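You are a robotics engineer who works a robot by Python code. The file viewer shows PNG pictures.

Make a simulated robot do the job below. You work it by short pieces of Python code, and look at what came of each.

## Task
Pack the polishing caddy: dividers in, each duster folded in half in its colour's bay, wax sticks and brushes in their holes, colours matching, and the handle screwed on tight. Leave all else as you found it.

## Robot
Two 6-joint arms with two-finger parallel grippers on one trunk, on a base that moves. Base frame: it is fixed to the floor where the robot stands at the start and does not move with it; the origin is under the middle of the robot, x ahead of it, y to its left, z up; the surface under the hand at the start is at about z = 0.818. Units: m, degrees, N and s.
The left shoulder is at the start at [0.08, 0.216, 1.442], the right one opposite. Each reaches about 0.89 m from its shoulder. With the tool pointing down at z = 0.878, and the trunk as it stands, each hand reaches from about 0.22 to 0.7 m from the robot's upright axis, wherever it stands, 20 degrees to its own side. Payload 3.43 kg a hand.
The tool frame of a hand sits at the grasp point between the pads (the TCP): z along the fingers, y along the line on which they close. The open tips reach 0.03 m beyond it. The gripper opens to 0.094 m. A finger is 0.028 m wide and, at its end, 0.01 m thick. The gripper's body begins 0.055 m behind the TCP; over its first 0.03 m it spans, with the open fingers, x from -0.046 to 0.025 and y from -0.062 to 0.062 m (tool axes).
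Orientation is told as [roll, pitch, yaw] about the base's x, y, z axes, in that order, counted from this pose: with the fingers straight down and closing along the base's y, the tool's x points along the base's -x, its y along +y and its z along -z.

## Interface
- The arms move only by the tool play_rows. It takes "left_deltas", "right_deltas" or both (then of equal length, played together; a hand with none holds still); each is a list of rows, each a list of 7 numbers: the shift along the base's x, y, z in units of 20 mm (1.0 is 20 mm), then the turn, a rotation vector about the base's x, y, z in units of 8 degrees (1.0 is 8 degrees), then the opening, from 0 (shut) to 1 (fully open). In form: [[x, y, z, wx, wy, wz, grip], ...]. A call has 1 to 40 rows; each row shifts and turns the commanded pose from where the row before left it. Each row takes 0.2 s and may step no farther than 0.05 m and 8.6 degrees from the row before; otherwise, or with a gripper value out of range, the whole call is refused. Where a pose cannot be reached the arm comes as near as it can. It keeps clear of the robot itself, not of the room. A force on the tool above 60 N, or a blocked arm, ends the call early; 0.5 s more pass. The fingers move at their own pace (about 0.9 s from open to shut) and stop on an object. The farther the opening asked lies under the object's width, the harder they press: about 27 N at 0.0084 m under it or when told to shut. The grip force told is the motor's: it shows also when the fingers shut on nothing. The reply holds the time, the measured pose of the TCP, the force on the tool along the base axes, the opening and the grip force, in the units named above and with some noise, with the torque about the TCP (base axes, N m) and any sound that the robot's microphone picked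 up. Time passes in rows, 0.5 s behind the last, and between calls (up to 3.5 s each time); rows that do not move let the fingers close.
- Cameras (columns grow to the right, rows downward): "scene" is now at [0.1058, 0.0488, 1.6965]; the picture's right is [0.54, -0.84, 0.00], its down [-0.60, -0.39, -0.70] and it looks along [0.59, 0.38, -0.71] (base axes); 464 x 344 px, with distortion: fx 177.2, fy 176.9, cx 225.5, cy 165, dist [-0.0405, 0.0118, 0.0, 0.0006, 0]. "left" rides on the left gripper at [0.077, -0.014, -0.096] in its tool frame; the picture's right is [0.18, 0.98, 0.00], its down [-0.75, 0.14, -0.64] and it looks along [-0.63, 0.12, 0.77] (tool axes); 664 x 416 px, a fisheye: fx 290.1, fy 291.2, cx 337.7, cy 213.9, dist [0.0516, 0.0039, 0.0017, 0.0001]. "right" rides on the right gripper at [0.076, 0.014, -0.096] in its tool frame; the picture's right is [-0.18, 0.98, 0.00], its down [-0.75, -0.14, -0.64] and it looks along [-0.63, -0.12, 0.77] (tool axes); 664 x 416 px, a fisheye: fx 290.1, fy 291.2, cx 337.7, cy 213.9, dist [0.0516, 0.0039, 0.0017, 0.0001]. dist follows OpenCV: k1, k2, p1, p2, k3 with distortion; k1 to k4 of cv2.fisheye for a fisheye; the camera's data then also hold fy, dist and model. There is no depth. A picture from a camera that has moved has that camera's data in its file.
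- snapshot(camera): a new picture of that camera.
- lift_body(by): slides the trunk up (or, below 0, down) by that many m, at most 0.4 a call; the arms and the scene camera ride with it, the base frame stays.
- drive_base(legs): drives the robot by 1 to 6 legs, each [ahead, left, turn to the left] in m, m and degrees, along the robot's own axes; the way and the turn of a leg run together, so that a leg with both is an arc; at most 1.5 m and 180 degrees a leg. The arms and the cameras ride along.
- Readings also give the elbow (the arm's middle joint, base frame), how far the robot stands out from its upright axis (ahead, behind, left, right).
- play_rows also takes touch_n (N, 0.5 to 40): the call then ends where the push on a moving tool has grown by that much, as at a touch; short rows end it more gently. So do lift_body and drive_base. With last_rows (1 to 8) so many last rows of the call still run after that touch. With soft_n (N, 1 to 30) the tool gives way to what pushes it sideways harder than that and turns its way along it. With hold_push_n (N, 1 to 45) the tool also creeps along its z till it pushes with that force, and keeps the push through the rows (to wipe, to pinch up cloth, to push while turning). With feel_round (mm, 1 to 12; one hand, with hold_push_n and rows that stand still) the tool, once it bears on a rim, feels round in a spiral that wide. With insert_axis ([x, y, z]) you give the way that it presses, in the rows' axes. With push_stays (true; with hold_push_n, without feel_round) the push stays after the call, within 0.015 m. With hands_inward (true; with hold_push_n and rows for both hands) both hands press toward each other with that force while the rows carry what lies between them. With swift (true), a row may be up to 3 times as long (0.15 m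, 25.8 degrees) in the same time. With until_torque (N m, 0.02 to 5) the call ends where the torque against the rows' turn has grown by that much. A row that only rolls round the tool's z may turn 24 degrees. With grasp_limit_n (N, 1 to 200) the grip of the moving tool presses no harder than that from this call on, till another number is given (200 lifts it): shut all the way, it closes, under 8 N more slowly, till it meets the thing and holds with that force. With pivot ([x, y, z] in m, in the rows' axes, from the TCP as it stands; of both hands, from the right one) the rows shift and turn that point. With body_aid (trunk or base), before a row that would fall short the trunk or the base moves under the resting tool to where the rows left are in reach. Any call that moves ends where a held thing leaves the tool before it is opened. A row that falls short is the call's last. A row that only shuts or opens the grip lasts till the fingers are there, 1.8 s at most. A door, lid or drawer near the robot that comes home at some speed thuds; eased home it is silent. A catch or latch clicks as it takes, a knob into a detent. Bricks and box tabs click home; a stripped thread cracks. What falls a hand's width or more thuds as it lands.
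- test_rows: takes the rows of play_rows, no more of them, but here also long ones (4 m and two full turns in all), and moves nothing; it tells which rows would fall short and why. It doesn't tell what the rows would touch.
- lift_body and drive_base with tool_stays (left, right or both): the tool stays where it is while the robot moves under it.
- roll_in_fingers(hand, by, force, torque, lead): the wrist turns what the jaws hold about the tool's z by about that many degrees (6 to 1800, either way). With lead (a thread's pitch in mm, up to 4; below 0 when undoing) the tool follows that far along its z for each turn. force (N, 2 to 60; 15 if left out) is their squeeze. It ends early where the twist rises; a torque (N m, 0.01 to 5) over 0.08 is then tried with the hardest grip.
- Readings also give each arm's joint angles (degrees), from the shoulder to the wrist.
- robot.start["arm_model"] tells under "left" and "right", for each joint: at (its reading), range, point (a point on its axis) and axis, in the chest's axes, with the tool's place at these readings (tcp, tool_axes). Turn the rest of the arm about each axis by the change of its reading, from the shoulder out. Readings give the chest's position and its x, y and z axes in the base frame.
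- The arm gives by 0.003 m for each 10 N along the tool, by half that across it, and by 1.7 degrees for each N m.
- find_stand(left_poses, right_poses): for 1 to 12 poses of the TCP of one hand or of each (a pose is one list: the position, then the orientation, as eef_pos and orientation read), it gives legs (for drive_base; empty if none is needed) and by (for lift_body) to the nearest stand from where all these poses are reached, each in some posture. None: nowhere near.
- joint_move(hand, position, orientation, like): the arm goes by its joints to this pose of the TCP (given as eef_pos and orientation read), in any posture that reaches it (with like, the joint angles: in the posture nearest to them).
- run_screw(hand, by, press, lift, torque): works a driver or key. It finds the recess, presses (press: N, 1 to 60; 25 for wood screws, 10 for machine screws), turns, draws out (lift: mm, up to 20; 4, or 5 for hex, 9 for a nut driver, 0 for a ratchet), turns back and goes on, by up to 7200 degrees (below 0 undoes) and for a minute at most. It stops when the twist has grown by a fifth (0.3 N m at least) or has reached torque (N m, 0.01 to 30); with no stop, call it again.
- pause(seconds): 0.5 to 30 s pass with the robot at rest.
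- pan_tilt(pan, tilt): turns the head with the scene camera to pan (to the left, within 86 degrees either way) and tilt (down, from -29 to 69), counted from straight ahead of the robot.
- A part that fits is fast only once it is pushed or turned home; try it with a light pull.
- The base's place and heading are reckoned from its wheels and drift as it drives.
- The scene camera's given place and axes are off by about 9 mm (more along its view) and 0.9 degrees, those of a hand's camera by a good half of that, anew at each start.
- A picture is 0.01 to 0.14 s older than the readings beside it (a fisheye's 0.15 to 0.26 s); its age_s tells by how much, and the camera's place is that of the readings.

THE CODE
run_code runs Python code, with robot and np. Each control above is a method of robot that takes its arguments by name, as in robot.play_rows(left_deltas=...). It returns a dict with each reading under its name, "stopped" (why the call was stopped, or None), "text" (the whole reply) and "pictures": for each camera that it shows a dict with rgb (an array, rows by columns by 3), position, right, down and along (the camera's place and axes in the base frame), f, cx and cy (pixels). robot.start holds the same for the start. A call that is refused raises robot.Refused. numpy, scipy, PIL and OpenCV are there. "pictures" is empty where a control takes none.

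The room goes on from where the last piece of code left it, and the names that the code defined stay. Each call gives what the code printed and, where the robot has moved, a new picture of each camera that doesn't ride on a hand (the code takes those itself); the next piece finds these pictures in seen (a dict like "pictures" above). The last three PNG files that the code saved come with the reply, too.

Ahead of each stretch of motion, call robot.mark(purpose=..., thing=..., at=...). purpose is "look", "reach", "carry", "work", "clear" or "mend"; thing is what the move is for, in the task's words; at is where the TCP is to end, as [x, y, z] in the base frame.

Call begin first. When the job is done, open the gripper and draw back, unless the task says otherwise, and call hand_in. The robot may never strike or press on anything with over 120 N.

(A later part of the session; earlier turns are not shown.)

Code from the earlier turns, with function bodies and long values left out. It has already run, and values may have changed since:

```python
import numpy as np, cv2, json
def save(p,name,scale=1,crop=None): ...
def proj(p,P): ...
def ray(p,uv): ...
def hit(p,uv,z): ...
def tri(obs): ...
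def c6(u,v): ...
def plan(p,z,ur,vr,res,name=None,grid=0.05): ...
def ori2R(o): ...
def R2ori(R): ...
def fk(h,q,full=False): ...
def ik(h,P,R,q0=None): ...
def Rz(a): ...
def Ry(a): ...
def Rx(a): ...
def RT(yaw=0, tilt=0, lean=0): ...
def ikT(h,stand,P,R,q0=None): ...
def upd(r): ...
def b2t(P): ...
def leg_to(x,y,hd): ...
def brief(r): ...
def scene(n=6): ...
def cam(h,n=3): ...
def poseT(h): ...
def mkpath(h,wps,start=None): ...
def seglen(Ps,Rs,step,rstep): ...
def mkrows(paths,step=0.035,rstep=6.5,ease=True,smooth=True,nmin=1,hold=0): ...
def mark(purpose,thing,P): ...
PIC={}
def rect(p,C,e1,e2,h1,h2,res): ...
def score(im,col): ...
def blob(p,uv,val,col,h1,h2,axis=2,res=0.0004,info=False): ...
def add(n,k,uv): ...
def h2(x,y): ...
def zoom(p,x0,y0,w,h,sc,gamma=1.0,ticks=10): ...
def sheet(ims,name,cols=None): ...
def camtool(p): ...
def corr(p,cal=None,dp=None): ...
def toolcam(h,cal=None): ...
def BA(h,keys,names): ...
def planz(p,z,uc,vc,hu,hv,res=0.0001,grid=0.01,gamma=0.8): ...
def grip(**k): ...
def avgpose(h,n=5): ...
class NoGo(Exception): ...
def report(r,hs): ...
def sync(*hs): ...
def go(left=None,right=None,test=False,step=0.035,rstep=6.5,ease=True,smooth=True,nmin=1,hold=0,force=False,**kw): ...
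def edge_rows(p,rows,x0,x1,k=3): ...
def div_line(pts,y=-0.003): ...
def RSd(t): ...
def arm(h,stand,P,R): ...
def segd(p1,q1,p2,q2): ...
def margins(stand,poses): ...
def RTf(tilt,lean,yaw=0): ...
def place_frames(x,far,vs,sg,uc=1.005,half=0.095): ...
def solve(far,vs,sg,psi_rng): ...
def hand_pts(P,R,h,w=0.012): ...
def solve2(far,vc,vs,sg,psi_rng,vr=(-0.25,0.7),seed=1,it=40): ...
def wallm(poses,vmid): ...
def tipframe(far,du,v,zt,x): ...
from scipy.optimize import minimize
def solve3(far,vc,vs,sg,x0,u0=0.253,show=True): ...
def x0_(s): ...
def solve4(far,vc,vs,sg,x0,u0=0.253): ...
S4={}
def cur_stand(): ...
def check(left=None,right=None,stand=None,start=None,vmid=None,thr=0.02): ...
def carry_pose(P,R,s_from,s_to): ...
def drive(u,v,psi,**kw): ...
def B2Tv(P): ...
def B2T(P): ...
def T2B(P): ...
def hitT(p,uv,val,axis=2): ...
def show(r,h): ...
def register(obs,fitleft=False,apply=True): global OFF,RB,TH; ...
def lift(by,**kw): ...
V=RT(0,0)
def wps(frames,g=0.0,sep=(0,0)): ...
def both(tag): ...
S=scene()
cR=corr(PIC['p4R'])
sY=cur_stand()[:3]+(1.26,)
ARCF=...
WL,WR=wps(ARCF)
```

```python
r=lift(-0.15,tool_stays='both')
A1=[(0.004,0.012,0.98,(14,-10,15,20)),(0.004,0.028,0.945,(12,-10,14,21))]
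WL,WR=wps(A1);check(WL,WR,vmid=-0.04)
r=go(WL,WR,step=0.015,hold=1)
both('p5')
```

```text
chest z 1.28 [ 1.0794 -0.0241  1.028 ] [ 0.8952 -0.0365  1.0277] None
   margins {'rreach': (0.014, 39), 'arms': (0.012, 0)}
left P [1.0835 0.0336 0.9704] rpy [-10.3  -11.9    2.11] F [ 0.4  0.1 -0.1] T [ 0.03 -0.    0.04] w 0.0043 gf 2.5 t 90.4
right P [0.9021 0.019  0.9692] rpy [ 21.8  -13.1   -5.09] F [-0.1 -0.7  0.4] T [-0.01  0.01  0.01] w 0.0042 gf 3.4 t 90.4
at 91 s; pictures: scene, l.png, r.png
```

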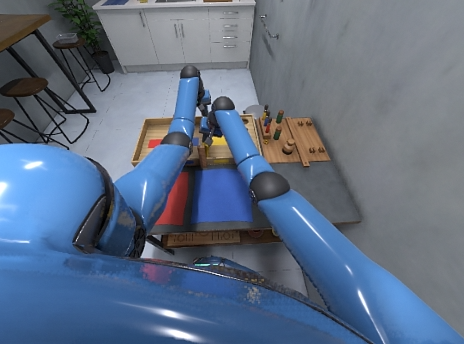

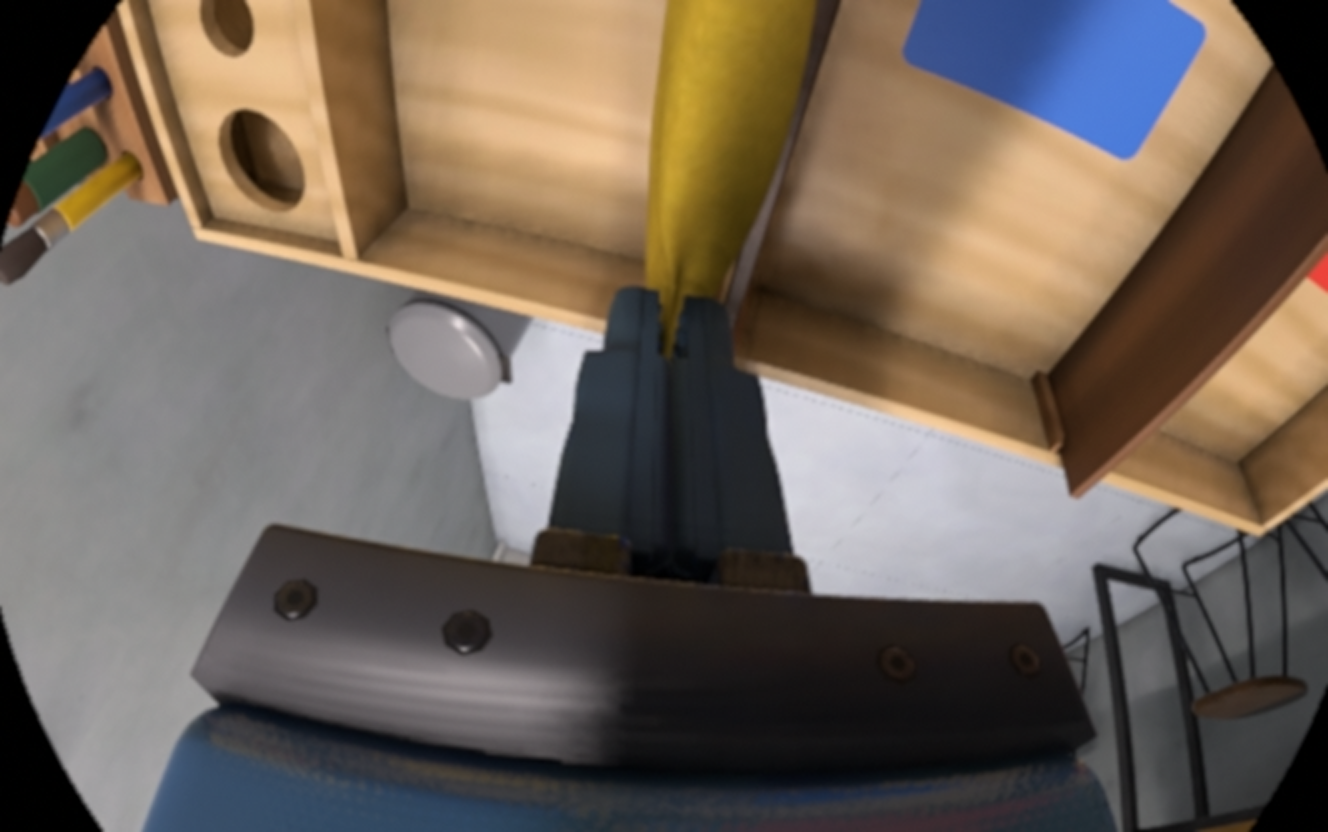

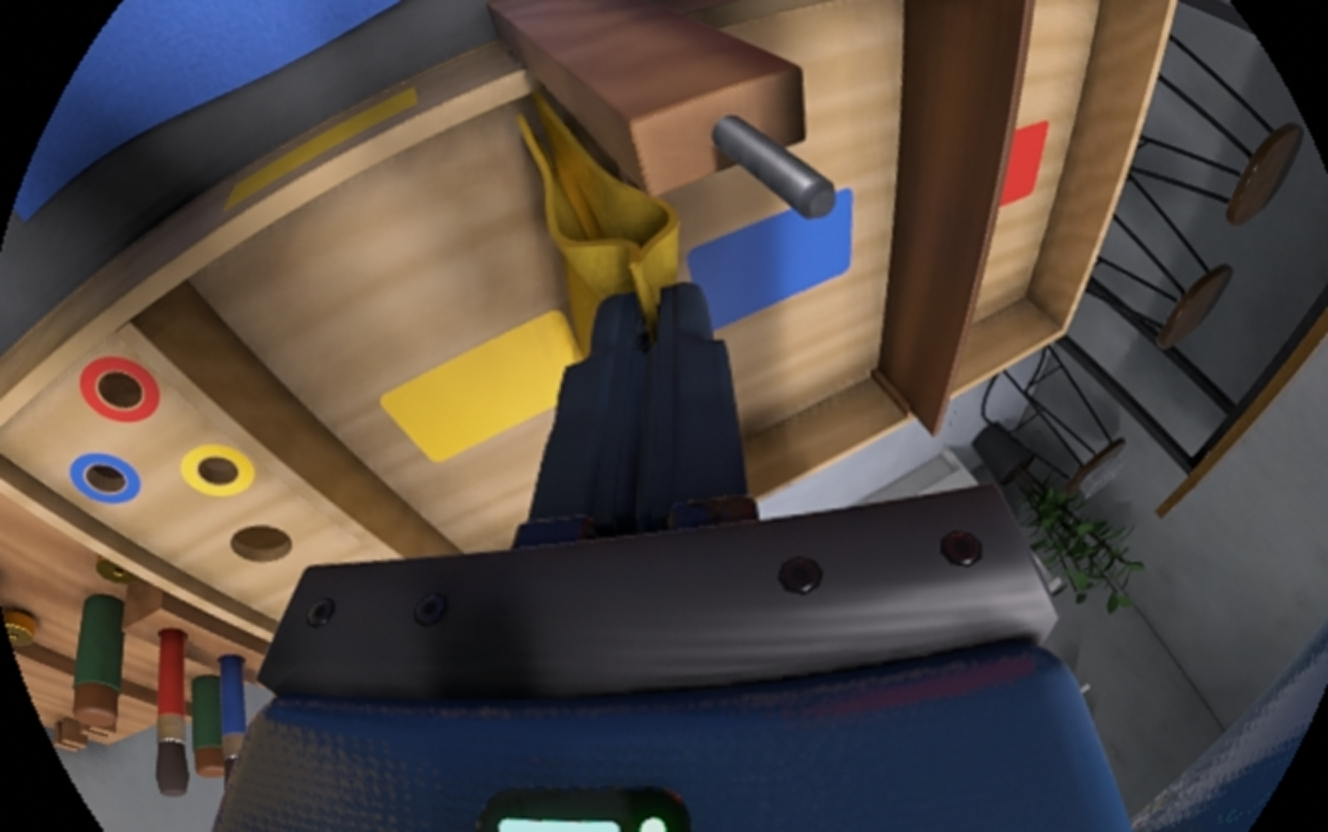

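```python
mark('work','yellow duster',[1.083,-0.085,0.885])
A2=[(0.005,0.008,0.934,(13,-11,15,17)),(0.005,-0.035,0.916,(14,-13,15,10)),(0.005,-0.073,0.886,(16,-16,16,2)),(0.005,-0.092,0.860,(17,-18,16,-4))]
WL,WR=wps(A2);check(WL,WR,vmid=-0.04)
r=go(WL,WR,step=0.015,hold=1)
both('p6')
```

```text
margins {'lreach': (0.015, 39), 'rreach': (0.01, 39), 'arms': (0.005, 39), 'bay': (0.006, 39)}
left P [ 1.0827 -0.0844  0.8855] rpy [-18.7  -16.     5.11] F [ 0.3 -0.2  0. ] T [0.03 0.01 0.01] w 0.0043 gf 3.1 t 93.9
right P [ 0.9015 -0.0891  0.8864] rpy [ -4.1  -15.8    1.11] F [-0.1 -0.1  0.1] T [ 0.01 -0.    0.  ] w 0.0042 gf 3.0 t 93.9
at 94 s; pictures: scene, l.png, r.png
```

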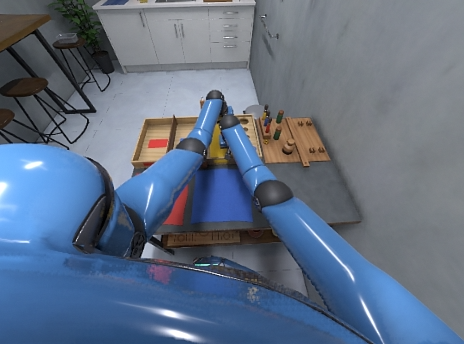

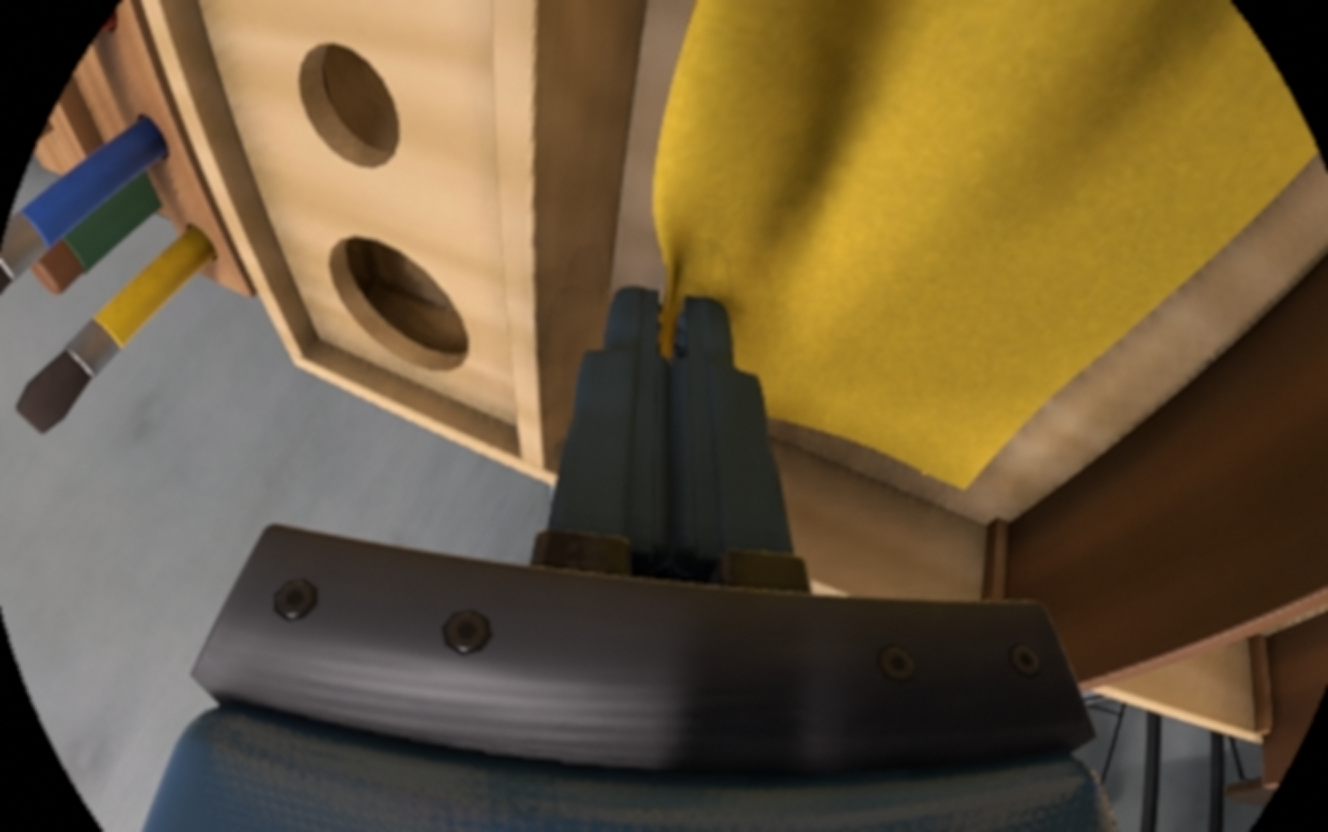

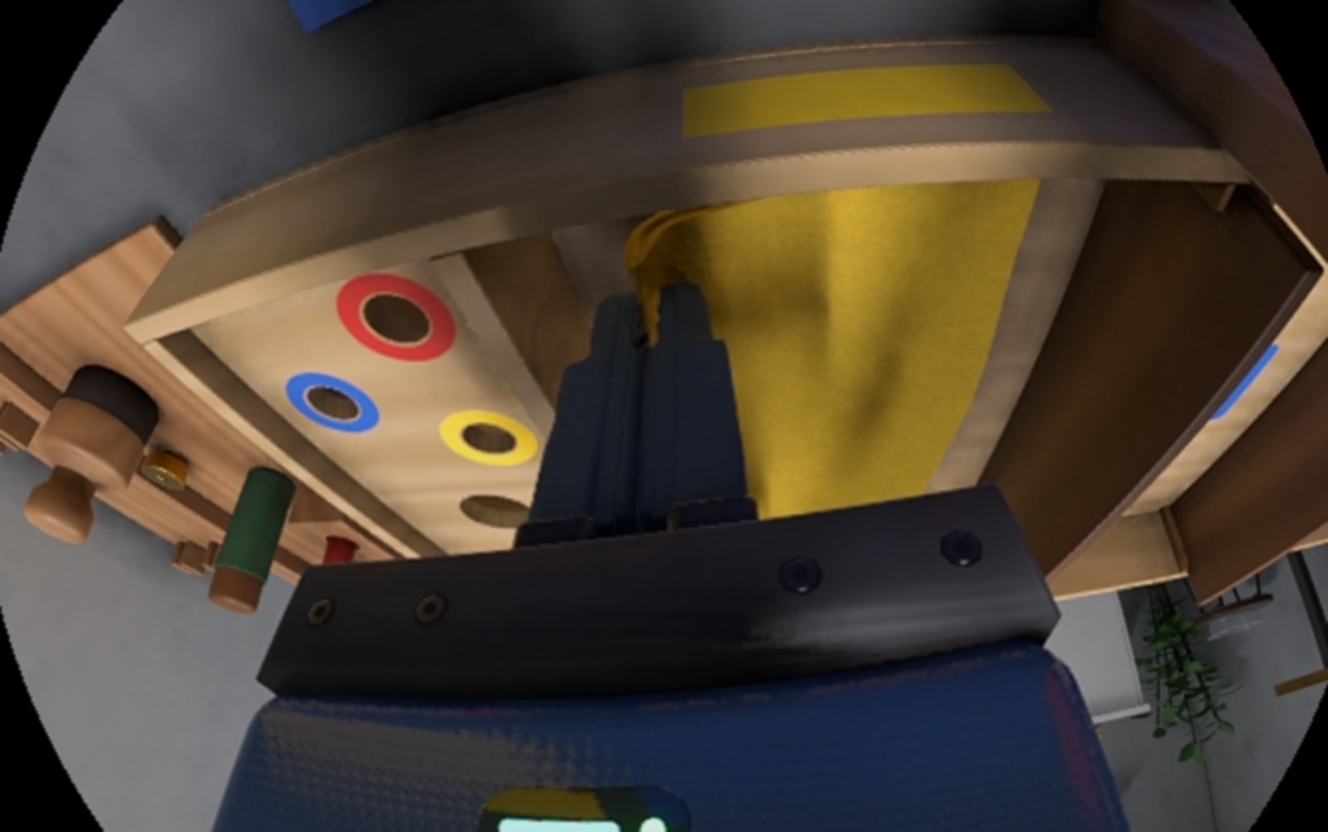

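```python
mark('clear','yellow duster',[1.05,-0.05,1.0])
r=grip(left=0.24,right=0.24)
WL,WR=wps([(0.003,-0.092,0.89,(17,-16,16,0),0.35),(-0.02,-0.075,0.975,(16,-12,17,8),0.42)]);check(WL,WR,vmid=-0.04)
r=go(WL,WR,step=0.03,hold=1)
both('p7')
sheet([plan(corr(PIC['p7R']),0.83,(0.84,1.18),(-0.15,0.08),0.0005),plan(corr(PIC['p7L']),0.83,(0.84,1.18),(-0.15,0.08),0.0005)],'z1.png')
```

```text
margins {'lreach': (0.014, 0), 'rreach': (0.01, 0), 'arms': (0.004, 0), 'bay': (0.006, 0)}
left P [ 1.0585 -0.07    1.0006] rpy [-12.4  -15.8    3.71] F [-0.6  0.   0.3] T [ 0.    0.01 -0.05] w 0.0394 gf 0.1 t 96.9
right P [ 0.8747 -0.0782  0.9993] rpy [  8.3  -16.7   -2.59] F [ 0.8 -0.2  0.2] T [ 0.03 -0.   -0.01] w 0.0393 gf 0.0 t 96.9
at 97 s; pictures: scene, l.png, r.png, z1.png
```

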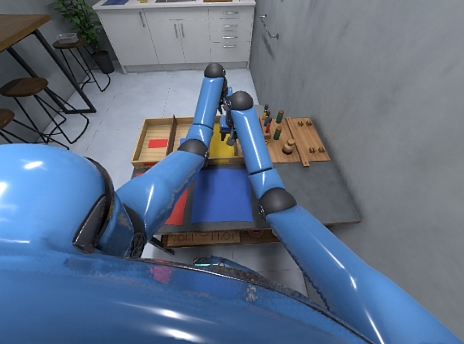

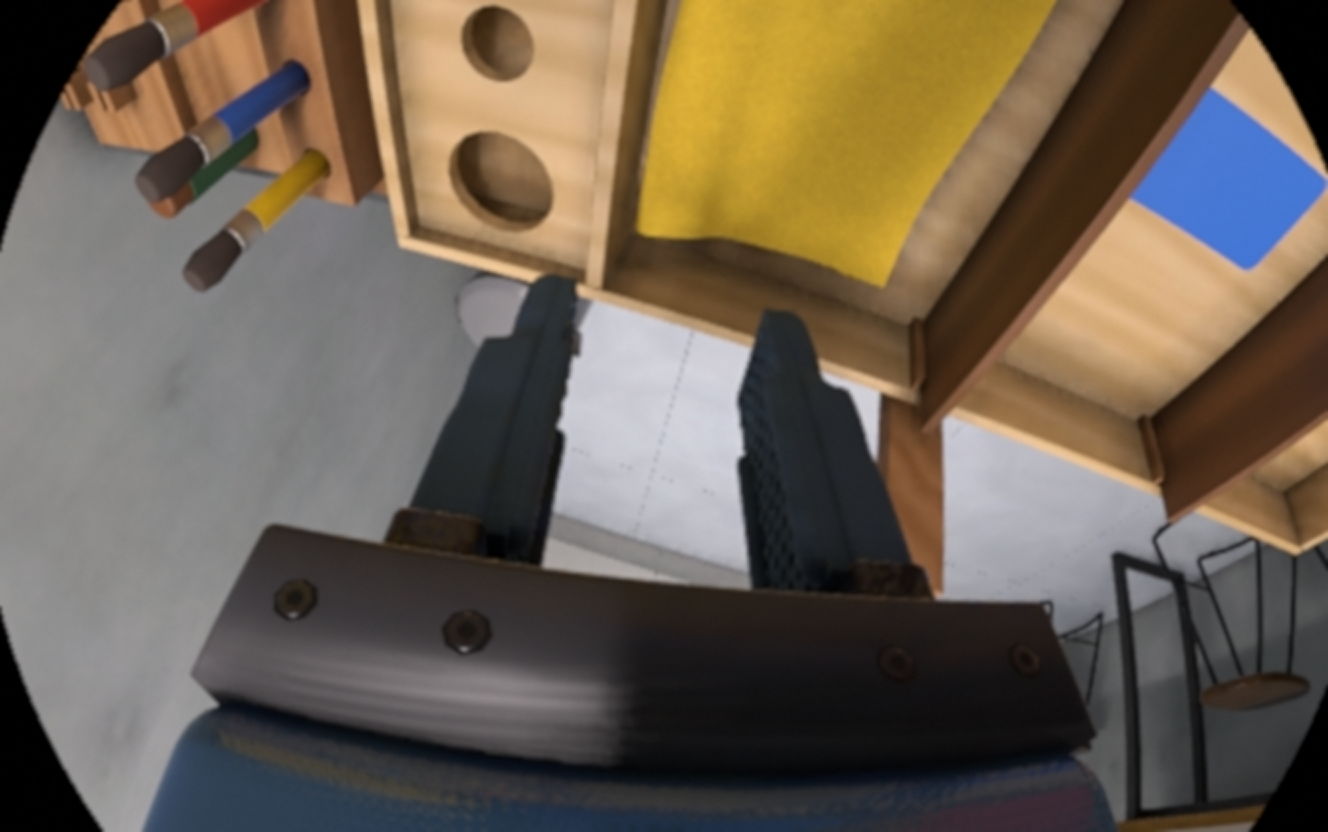

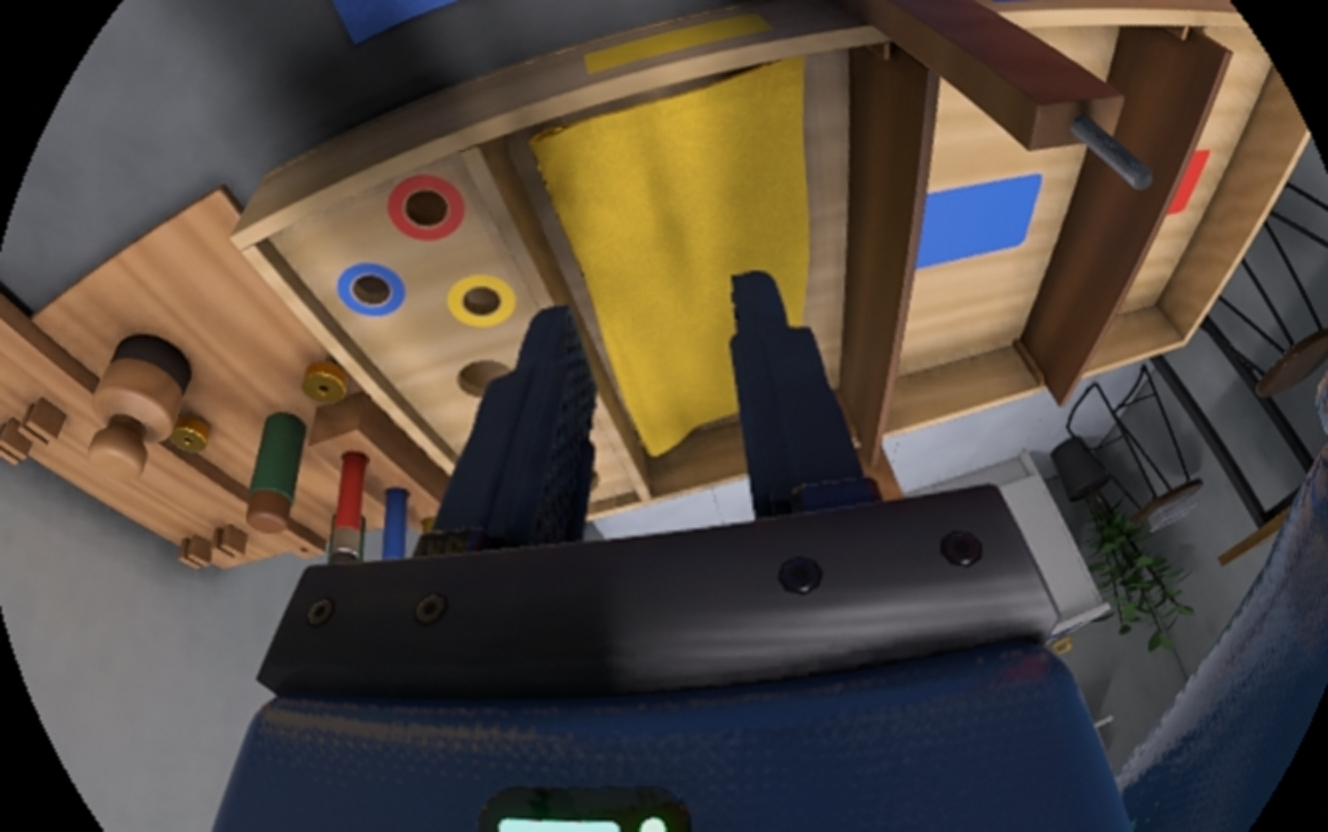

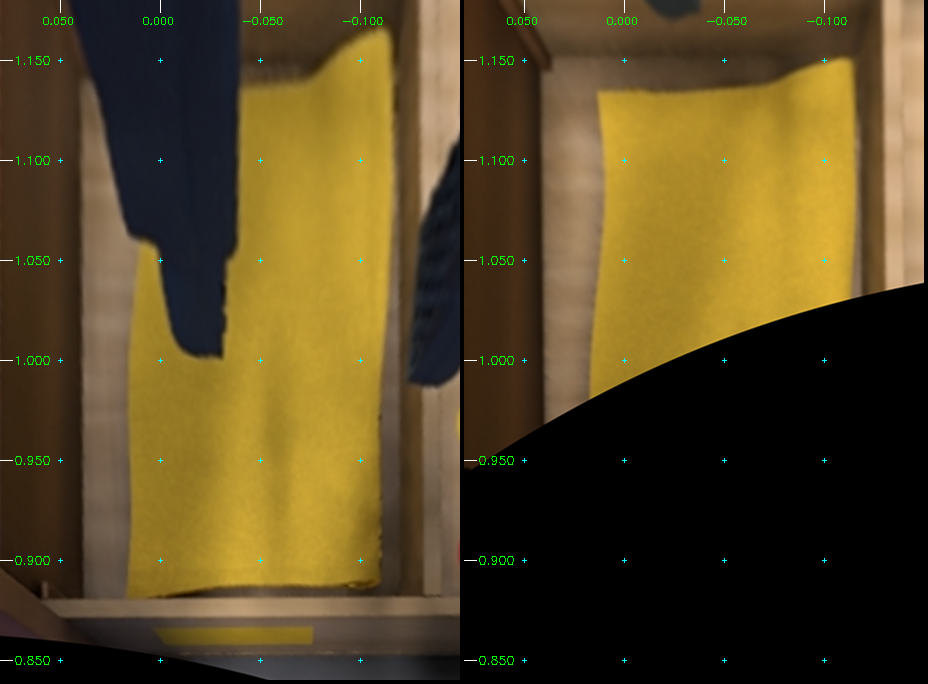

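```python
UN,UF=0.908,1.090
def solve5(vc,vs,sg,psi,x0,u0=0.25):
    far='left'
    def ms_(x):
        s1=(u0,x[0],psi,x[2]);s0=(u0,x[0],psi,x[3]);a=x[4:10]*100;b=x[10:16]*100
        fr=[tipframe(far,0,vs+sg*dv,zt,a+(b-a)*i/2) for i,(dv,zt) in enumerate([(0,0.945),(0.06,0.916),(0.112,0.86)])]
        ms=[margins(s1,f) for f in fr]+[margins(s0,tipframe(far,-0.303,vc,0.823,[0]*6))]
        for i in(1,2): ms[i]['bay']=wallm(fr[i],vs+sg*0.05)+0.008
        return ms
    wt=np.array([1,2,1,2,4,4]*2)
    f=lambda y:-y[-1]*100+1.5*np.sum(wt*y[4:16]**2)+y[1]**2
    cons={'type':'ineq','fun':lambda y:100*(np.array([v for m in ms_(y) for v in m.values()])-y[-1])}
    r=minimize(f,np.r_[x0[:16],0],constraints=[cons],method='SLSQP',options=dict(maxiter=80,ftol=1e-5))
    x=r.x;print(vc,vs,sg,'v0 %.3f psi %.1f zc %.3f zc0 %.3f'%(x[0],psi,x[2],x[3]),'ang',(x[4:10]*100).round(1),(x[10:16]*100).round(1),'m %.4f'%x[-1])
    for m in ms_(x): print('     ',{k:round(float(v),3) for k,v in m.items() if v<x[-1]+0.008})
    return x
for psi in(-25,-29): xb=solve5(-0.037,0.061,1,psi,S4['Bl'])
xr=solve5(0.2445,0.36,-1,-31,S4['Rl-']);xr2=solve5(0.2445,0.227,1,-31,S4['Rl+'])
```

```text
-0.037 0.061 1 v0 0.203 psi -25.0 zc 1.203 zc0 1.379 ang [ 18.  -12.2  10.3   6.   -0.1  -0. ] [15.9  4.3 10.1 24.7  1.3  0. ] m 0.0197
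      {'lreach': 0.02, 'rpost': 0.026, 'arms': 0.02}
      {'lreach': 0.025, 'rpost': 0.021, 'arms': 0.02}
      {'lreach': 0.02, 'rreach': 0.02, 'rpost': 0.02, 'arms': 0.02, 'bay': 0.02}
      {}
-0.037 0.061 1 v0 0.215 psi -29.0 zc 1.206 zc0 1.379 ang [ 15.8 -10.9   9.2   6.3   0.   -0. ] [13.4  4.7 14.1 23.1  1.1 -0. ] m 0.0199
      {'lreach': 0.02, 'rreach': 0.02, 'rpost': 0.026, 'arms': 0.021}
      {'lreach': 0.025, 'rreach': 0.024, 'rpost': 0.02, 'arms': 0.02}
      {'lreach': 0.02, 'rreach': 0.02, 'rpost': 0.02, 'rtorso': 0.027, 'arms': 0.02, 'bay': 0.02}
      {}
0.2445 0.36 -1 v0 0.457 psi -31.0 zc 1.115 zc0 1.383 ang [  9.7 -11.6  14.2   7.7  -0.   -0. ] [ 14.  -29.4  13.5 -18.   -2.9  -4.4] m 0.0247
      {'lreach': 0.025, 'lj6': 0.025, 'rreach': 0.025, 'rtorso': 0.025, 'arms': 0.025}
      {'lreach': 0.027, 'rreach': 0.026, 'rtorso': 0.026, 'arms': 0.03}
      {'lreach': 0.025, 'rreach': 0.025, 'rtorso': 0.026, 'arms': 0.025, 'bay': 0.025}
      {'rtorso': 0.032, 'arms': 0.032}
0.2445 0.227 1 v0 0.390 psi -31.0 zc 1.207 zc0 1.365 ang [ 15.1 -10.7  11.3   6.1   0.    0. ] [14.4  9.2 16.1 27.6  2.3 -0. ] m 0.0209
      {'lreach': 0.021, 'rreach': 0.021, 'arms': 0.025}
      {'lreach': 0.026, 'rreach': 0.026, 'arms': 0.021}
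      {'lreach': 0.021, 'rreach': 0.021, 'rtorso': 0.028, 'arms': 0.021, 'bay': 0.021}
      {'rtorso': 0.021, 'arms': 0.024}
at 97 s; pictures: none, as the robot has not moved
```

```python
def to_next(SN,vc,zc):
    r=lift(zc-cur_stand()[3]);s1=cur_stand();SN=tuple(SN)+(s1[3],)
    tl=carry_pose([0.775,vc+0.005,0.935],RT(0,4),SN,s1);tr_=carry_pose([0.60,vc-0.005,0.935],RT(0,11),SN,s1)
    return s1,SN,tl,tr_
mark('reach','blue duster',[0.787,-0.037,0.853])
s1,SB,tl,tr_=to_next((0.25,0.21,-27),-0.037,1.38)
WL=[([0.90,-0.18,1.03],RT(0,12,-6),0.42),(tl[0],tl[1],0.42)];WR=[([0.72,-0.20,1.03],RT(0,18,4),0.42),(tr_[0],tr_[1],0.42)]
check(WL,WR)
r=go(WL,WR,step=0.04)
r=drive(*SB[:3])
both('b1')
```

```text
chest z 1.3798 [ 1.0584 -0.0695  1.0999] [ 0.8753 -0.0788  1.1004] None
   margins {'rj6': (0.005, 28), 'arms': (0.016, 0)}
left P [ 0.7866 -0.2514  0.9355] rpy [-0.2  -3.8   2.61] F [-0.4 -0.2 -0.5] T [-0.03 -0.01 -0.01] w 0.0394 gf 0.1 t 101.4
right P [ 0.6127 -0.271   0.9357] rpy [  0.6  -11.2    2.51] F [-0.3 -0.2 -0.4] T [-0.    0.02 -0.02] w 0.0393 gf 0.1 t 101.4
stopped: None | t 103.3
  left [ 0.7759 -0.0257  0.9348] [-0.5, -3.9, 22.4] F [-0.1, -0.3, -0.2] w 0.0394 q [-22.3, 29.2, 0.0, 77.9, -2.8, -104.3, 48.3]
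  right [ 0.6025 -0.0361  0.9362] [0.0, -11.1, 22.8] F [-1.0, -0.3, 0.0] w 0.0393 q [-22.9, 0.8, 0.0, 117.7, 1.1, -107.5, -3.8]
  base [0.2503 0.209 ] -26.78766614698965 chest z 1.3799
at 103 s; pictures: scene, l.png, r.png
```

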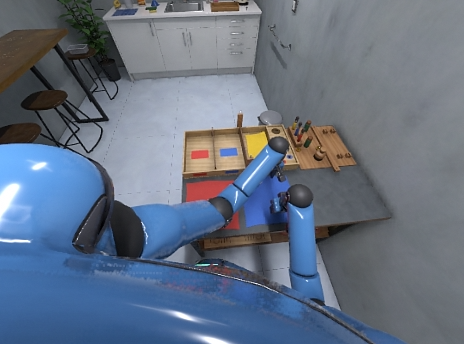

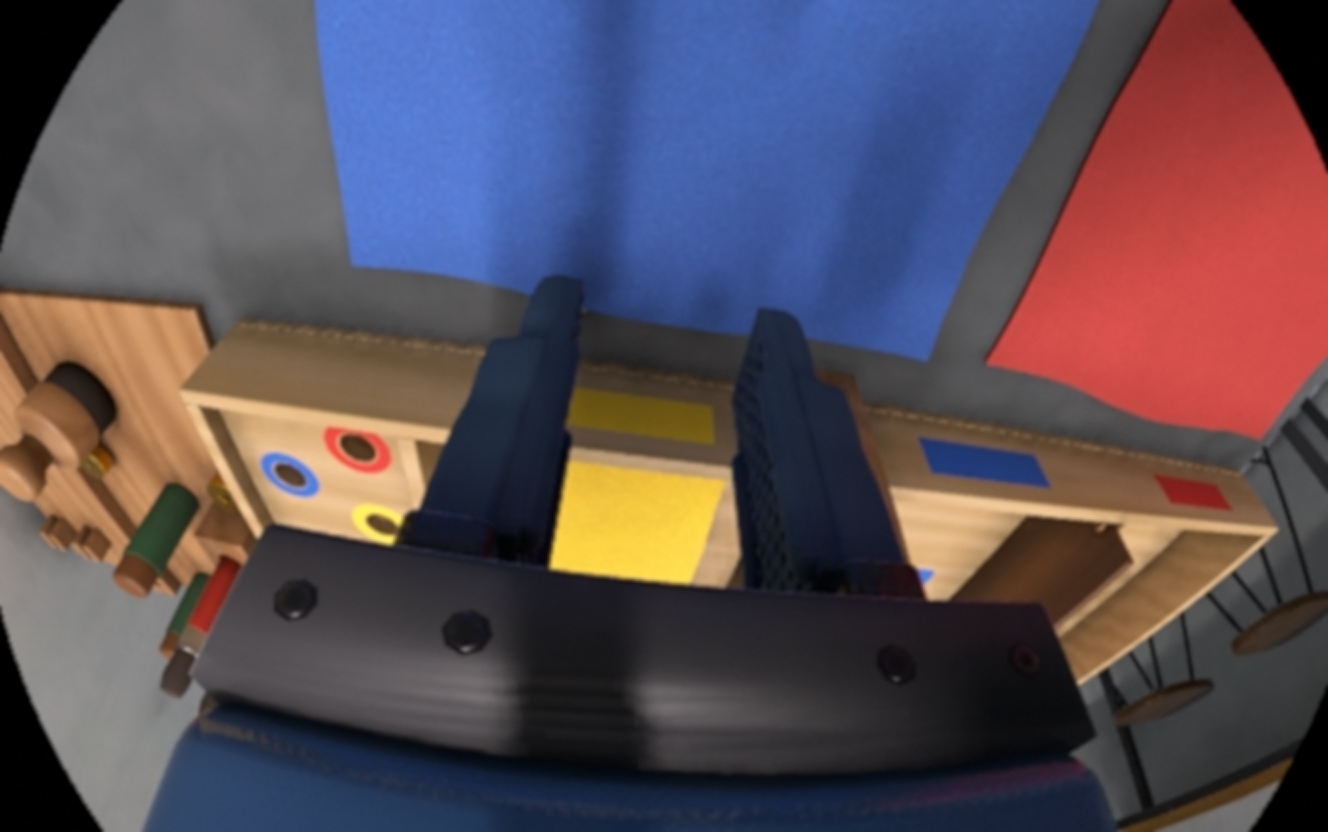

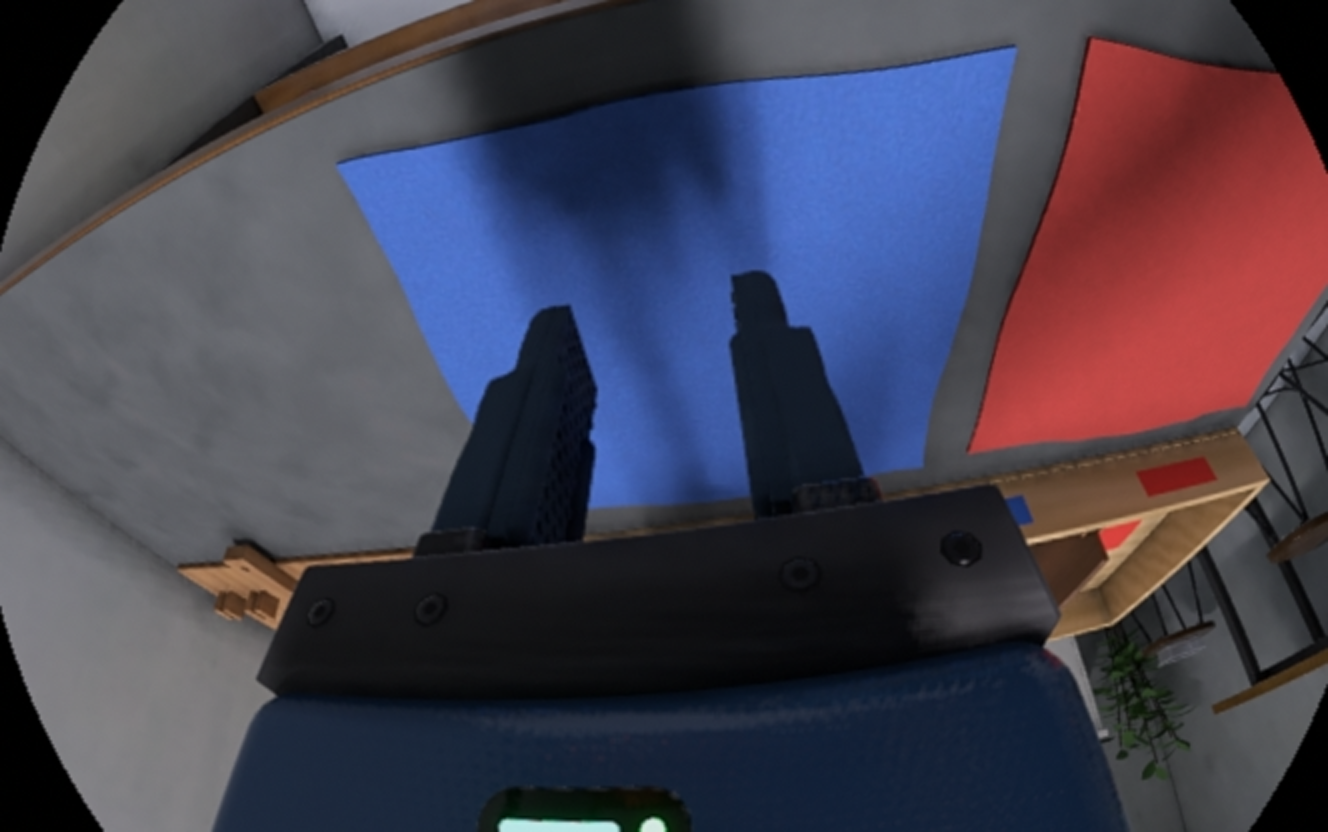

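```python
oL=dict(rB=h2(290,474),rR=h2(357,447),rY=h2(381,523),sB=h2(984,462),sR=h2(1193,492),bfr=h2(352,266),bfl=h2(929,360),cNR=h2(180,391))
oR=dict(sR=h2(1177,477),bfl=h2(923,467),bNR=h2(178,566))
register([(PIC['b1L'],oL),(PIC['b1R'],oR)])
cR=corr(PIC['b1R']);cL=corr(PIC['b1L'])
sheet([plan(cR,0.82,(0.54,0.88),(-0.2,0.13),0.0005),plan(cL,0.82,(0.54,0.88),(-0.2,0.13),0.0005)],'z1.png')
print(cur_stand())
```

```text
shift mm [0.0582 9.7165 0.4997] yaw -0.13 sd [0.4255 0.3323] 0.12
{'rB': [-0.3, 0.4], 'rR': [0.3, 0.4], 'rY': [0.4, 0.8], 'sB': [-0.1, -0.1], 'sR': [-1.9, -0.5], 'bfr': [1.4, -1.3], 'bfl': [-4.2, -1.0], 'cNR': [0.3, -1.0]}
{'sR': [0.1, -0.7], 'bfl': [0.0, -0.5], 'bNR': [-0.5, 2.4]}
(np.float64(0.25037194310777483), np.float64(0.20414134540804887), np.float64(-26.65502510973883), np.float64(1.3798999999999997))
at 103 s; pictures: z1.png
```

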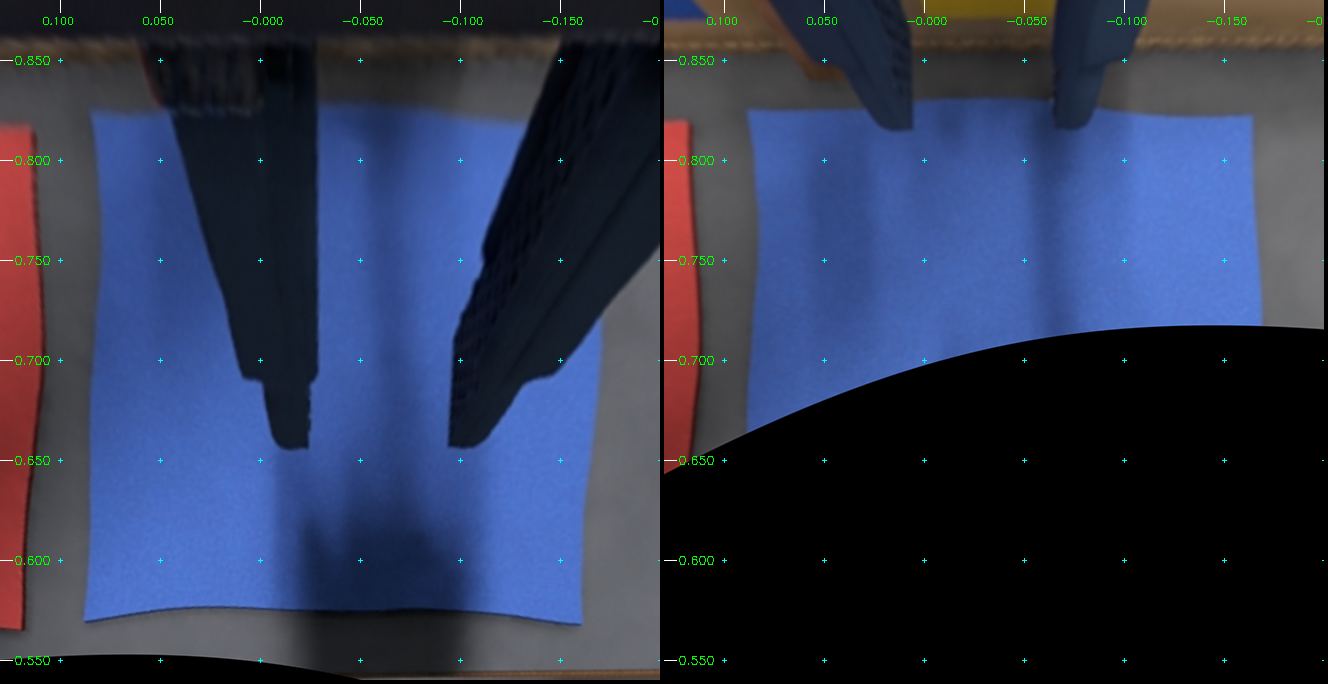

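```python
def pinch(PF,PN,name,at):
    WL=[([*PF,0.88],V,0.42),([*PF,0.8555],V,0.42)];WR=[([*PN,0.88],V,0.42),([*PN,0.8555],V,0.42)]
    check(WL,WR)
    r=go(WL,WR,step=0.025)
    mark('work',name,[*PF,0.853])
    r=go([(None,None,0.42)],[(None,None,0.42)],hold=3,hold_push_n=6)
    r=grip(left=0.0,right=0.0,hold_push_n=6);sync();report(r,['left','right'])
    mark('carry',name,at)
pinch([0.786,-0.040],[0.601,-0.038],'blue duster',[1.083,0.17,0.886])
r=lift(0.06);report(r,['left','right']);both('b3')
```

```text
margins {'rj6': (0.019, 16)}
left P [ 0.7866 -0.0437  0.8553] rpy [-0.   -0.3   0.14] F [ 0.1 -0.9 -0.1] T [-0.01  0.02  0.  ] w 0.0394 gf 0.0 t 104.7
right P [ 0.6014 -0.0402  0.8545] rpy [ 0.6  -0.1   0.24] F [ 0.5 -0.1 -0.4] T [0.01 0.02 0.03] w 0.0393 gf 0.0 t 104.7
left P [ 0.7866 -0.0422  0.8532] rpy [0.1  0.   0.34] F [-1.9  2.5  8.6] T [0.02 0.05 0.01] w 0.0394 gf 0.1 t 105.7
right P [ 0.602  -0.0394  0.8517] rpy [ 0.2  -0.2   0.14] F [-1.2  0.3  5. ] T [-0.04  0.04  0.02] w 0.0393 gf 0.1 t 105.7
   ! left_mean force : [-0.73, 0.73, 3.02]
   ! right_mean force : [0.18, -0.37, 3.56]
left P [ 0.7868 -0.0426  0.8525] rpy [ 0.3  -0.4  -0.06] F [0.1 0.6 5.8] T [ 0.06  0.03 -0.06] w 0.0036 gf 26.7 t 110.9
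right P [ 0.6023 -0.0411  0.8523] rpy [ 0.1  -0.2   0.14] F [ 0.7 -3.8  7.1] T [-0.11  0.03  0.  ] w 0.0044 gf 6.2 t 110.9
chest z 1.4401 [ 0.7856 -0.0425  0.9083] [ 0.6018 -0.04    0.9096] None
left P [ 0.7856 -0.0425  0.9083] rpy [ 0.3  -0.1   0.04] F [-1.3 -0.1  0.2] T [ 0.03 -0.   -0.03] w 0.0036 gf 27.2 t 112.2
right P [ 0.6018 -0.04    0.9096] rpy [0.4  0.1  0.14] F [0.7 0.7 0.1] T [ 0.01 -0.01  0.01] w 0.0042 gf 6.2 t 112.2
at 112 s; pictures: scene, l.png, r.png
```

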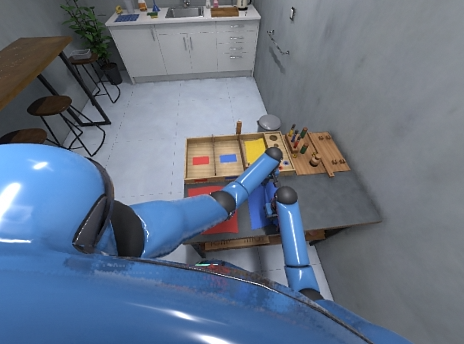

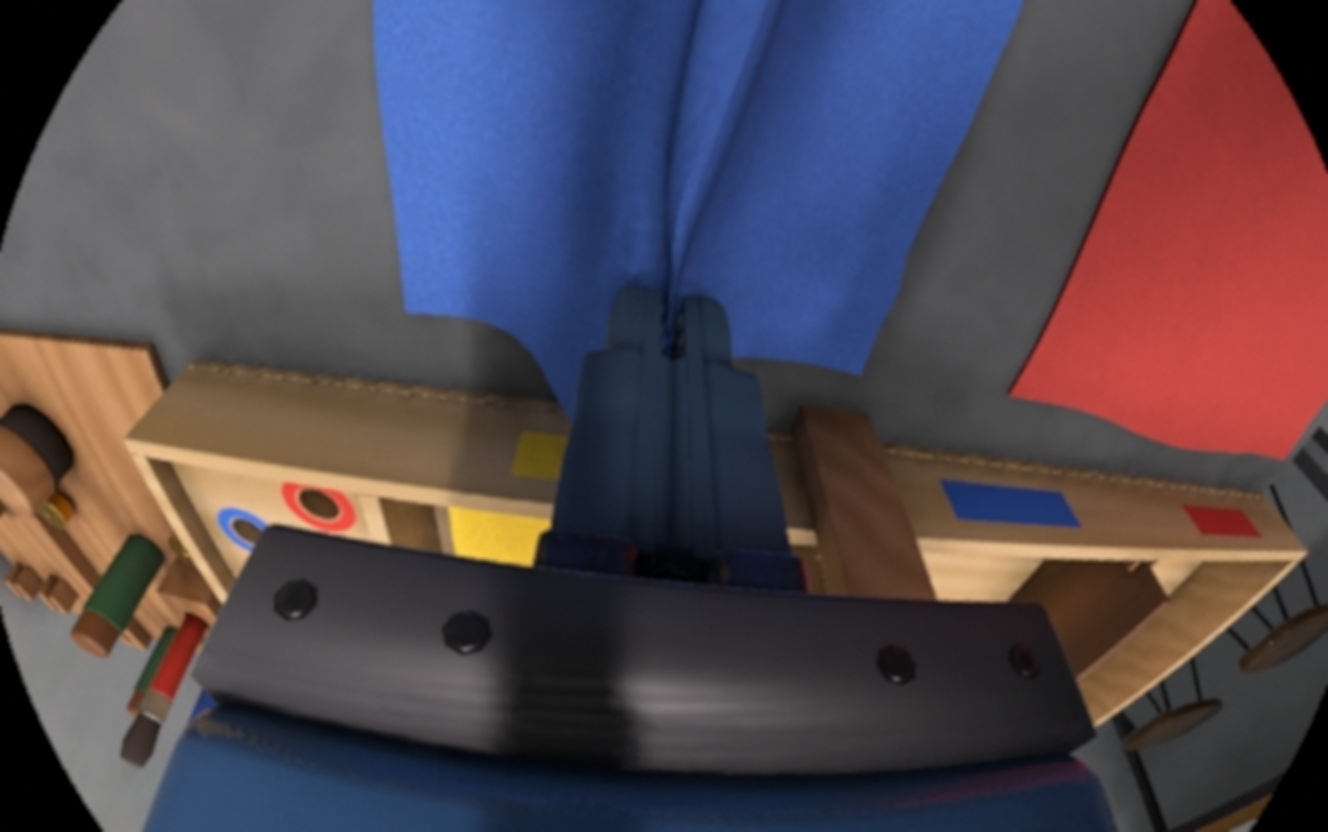

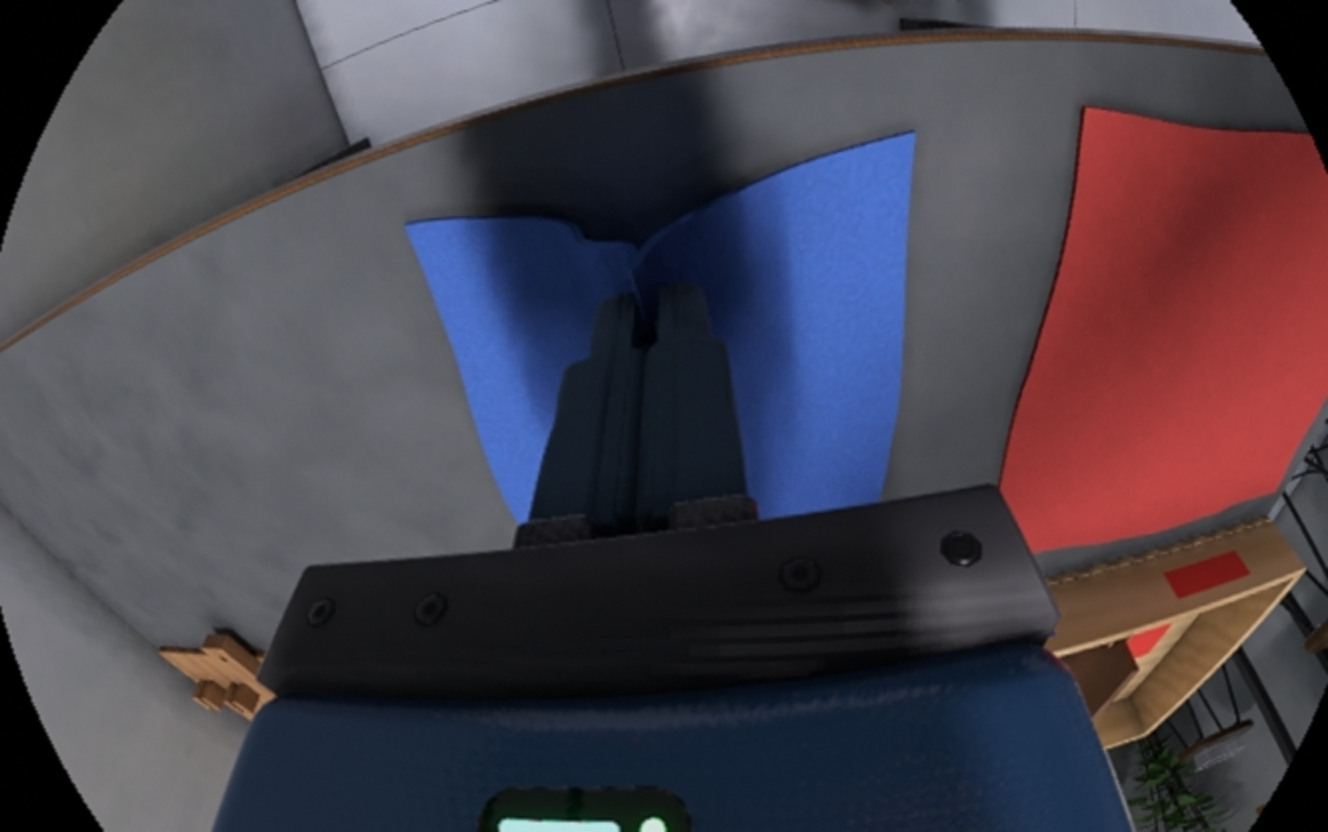

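```python
WL,WR=wps([(-0.312,-0.03,0.95,(1,0,9,0)),(-0.316,0.03,0.99,(3,-3,16,2)),(-0.305,0.10,1.0,(6,-6,19,4)),(-0.24,0.125,1.002,(9,-8,16,5)),(-0.08,0.125,1.002,(16,-10,12,6)),(0,0.115,0.995,(20,-12,12,6))])
check(WL,WR);go(WL,WR,test=True)
```

```text
margins {'lreach': (0.012, 39), 'lj6': (-0.001, 14), 'rreach': (-0.004, 39), 'rtorso': (0.014, 20), 'arms': (0.018, 33)}
17 rows: every row is in reach
at 112 s; pictures: scene
```

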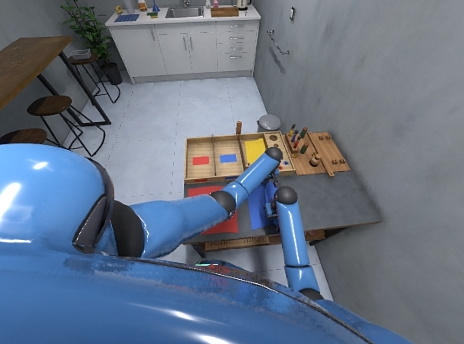

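```python
WL,WR=wps([(-0.312,-0.03,0.95,(2,0,9,0)),(-0.318,0.03,0.99,(6,-6,16,2)),(-0.308,0.10,1.0,(9,-9,19,4)),(-0.24,0.125,1.002,(12,-10,17,5)),(-0.08,0.125,1.002,(17,-11,15,7)),(0,0.115,1.0,(20,-13,16,8))])
check(WL,WR)
r=go(WL,WR,step=0.028,hold=1)
r=lift(1.26-cur_stand()[3],tool_stays='both')
both('b4')
cR=corr(PIC['b4R'])
```

```text
margins {'lreach': (0.015, 39), 'lj6': (0.013, 14), 'rreach': (0.012, 39), 'rtorso': (0.013, 20)}
left P [1.0804 0.1214 1.0269] rpy [-13.9  -19.5    4.54] F [-1.3 -0.5  0.2] T [ 0.05  0.06 -0.04] w 0.0035 gf 26.9 t 117.2
right P [0.8986 0.1115 1.026 ] rpy [  8.2  -16.    -2.56] F [1.7 0.4 0.6] T [-0.01 -0.03 -0.05] w 0.0042 gf 5.6 t 117.2
chest z 1.26 [1.0818 0.1215 1.0271] [0.9008 0.1113 1.0279] None
at 121 s; pictures: scene, l.png, r.png
```

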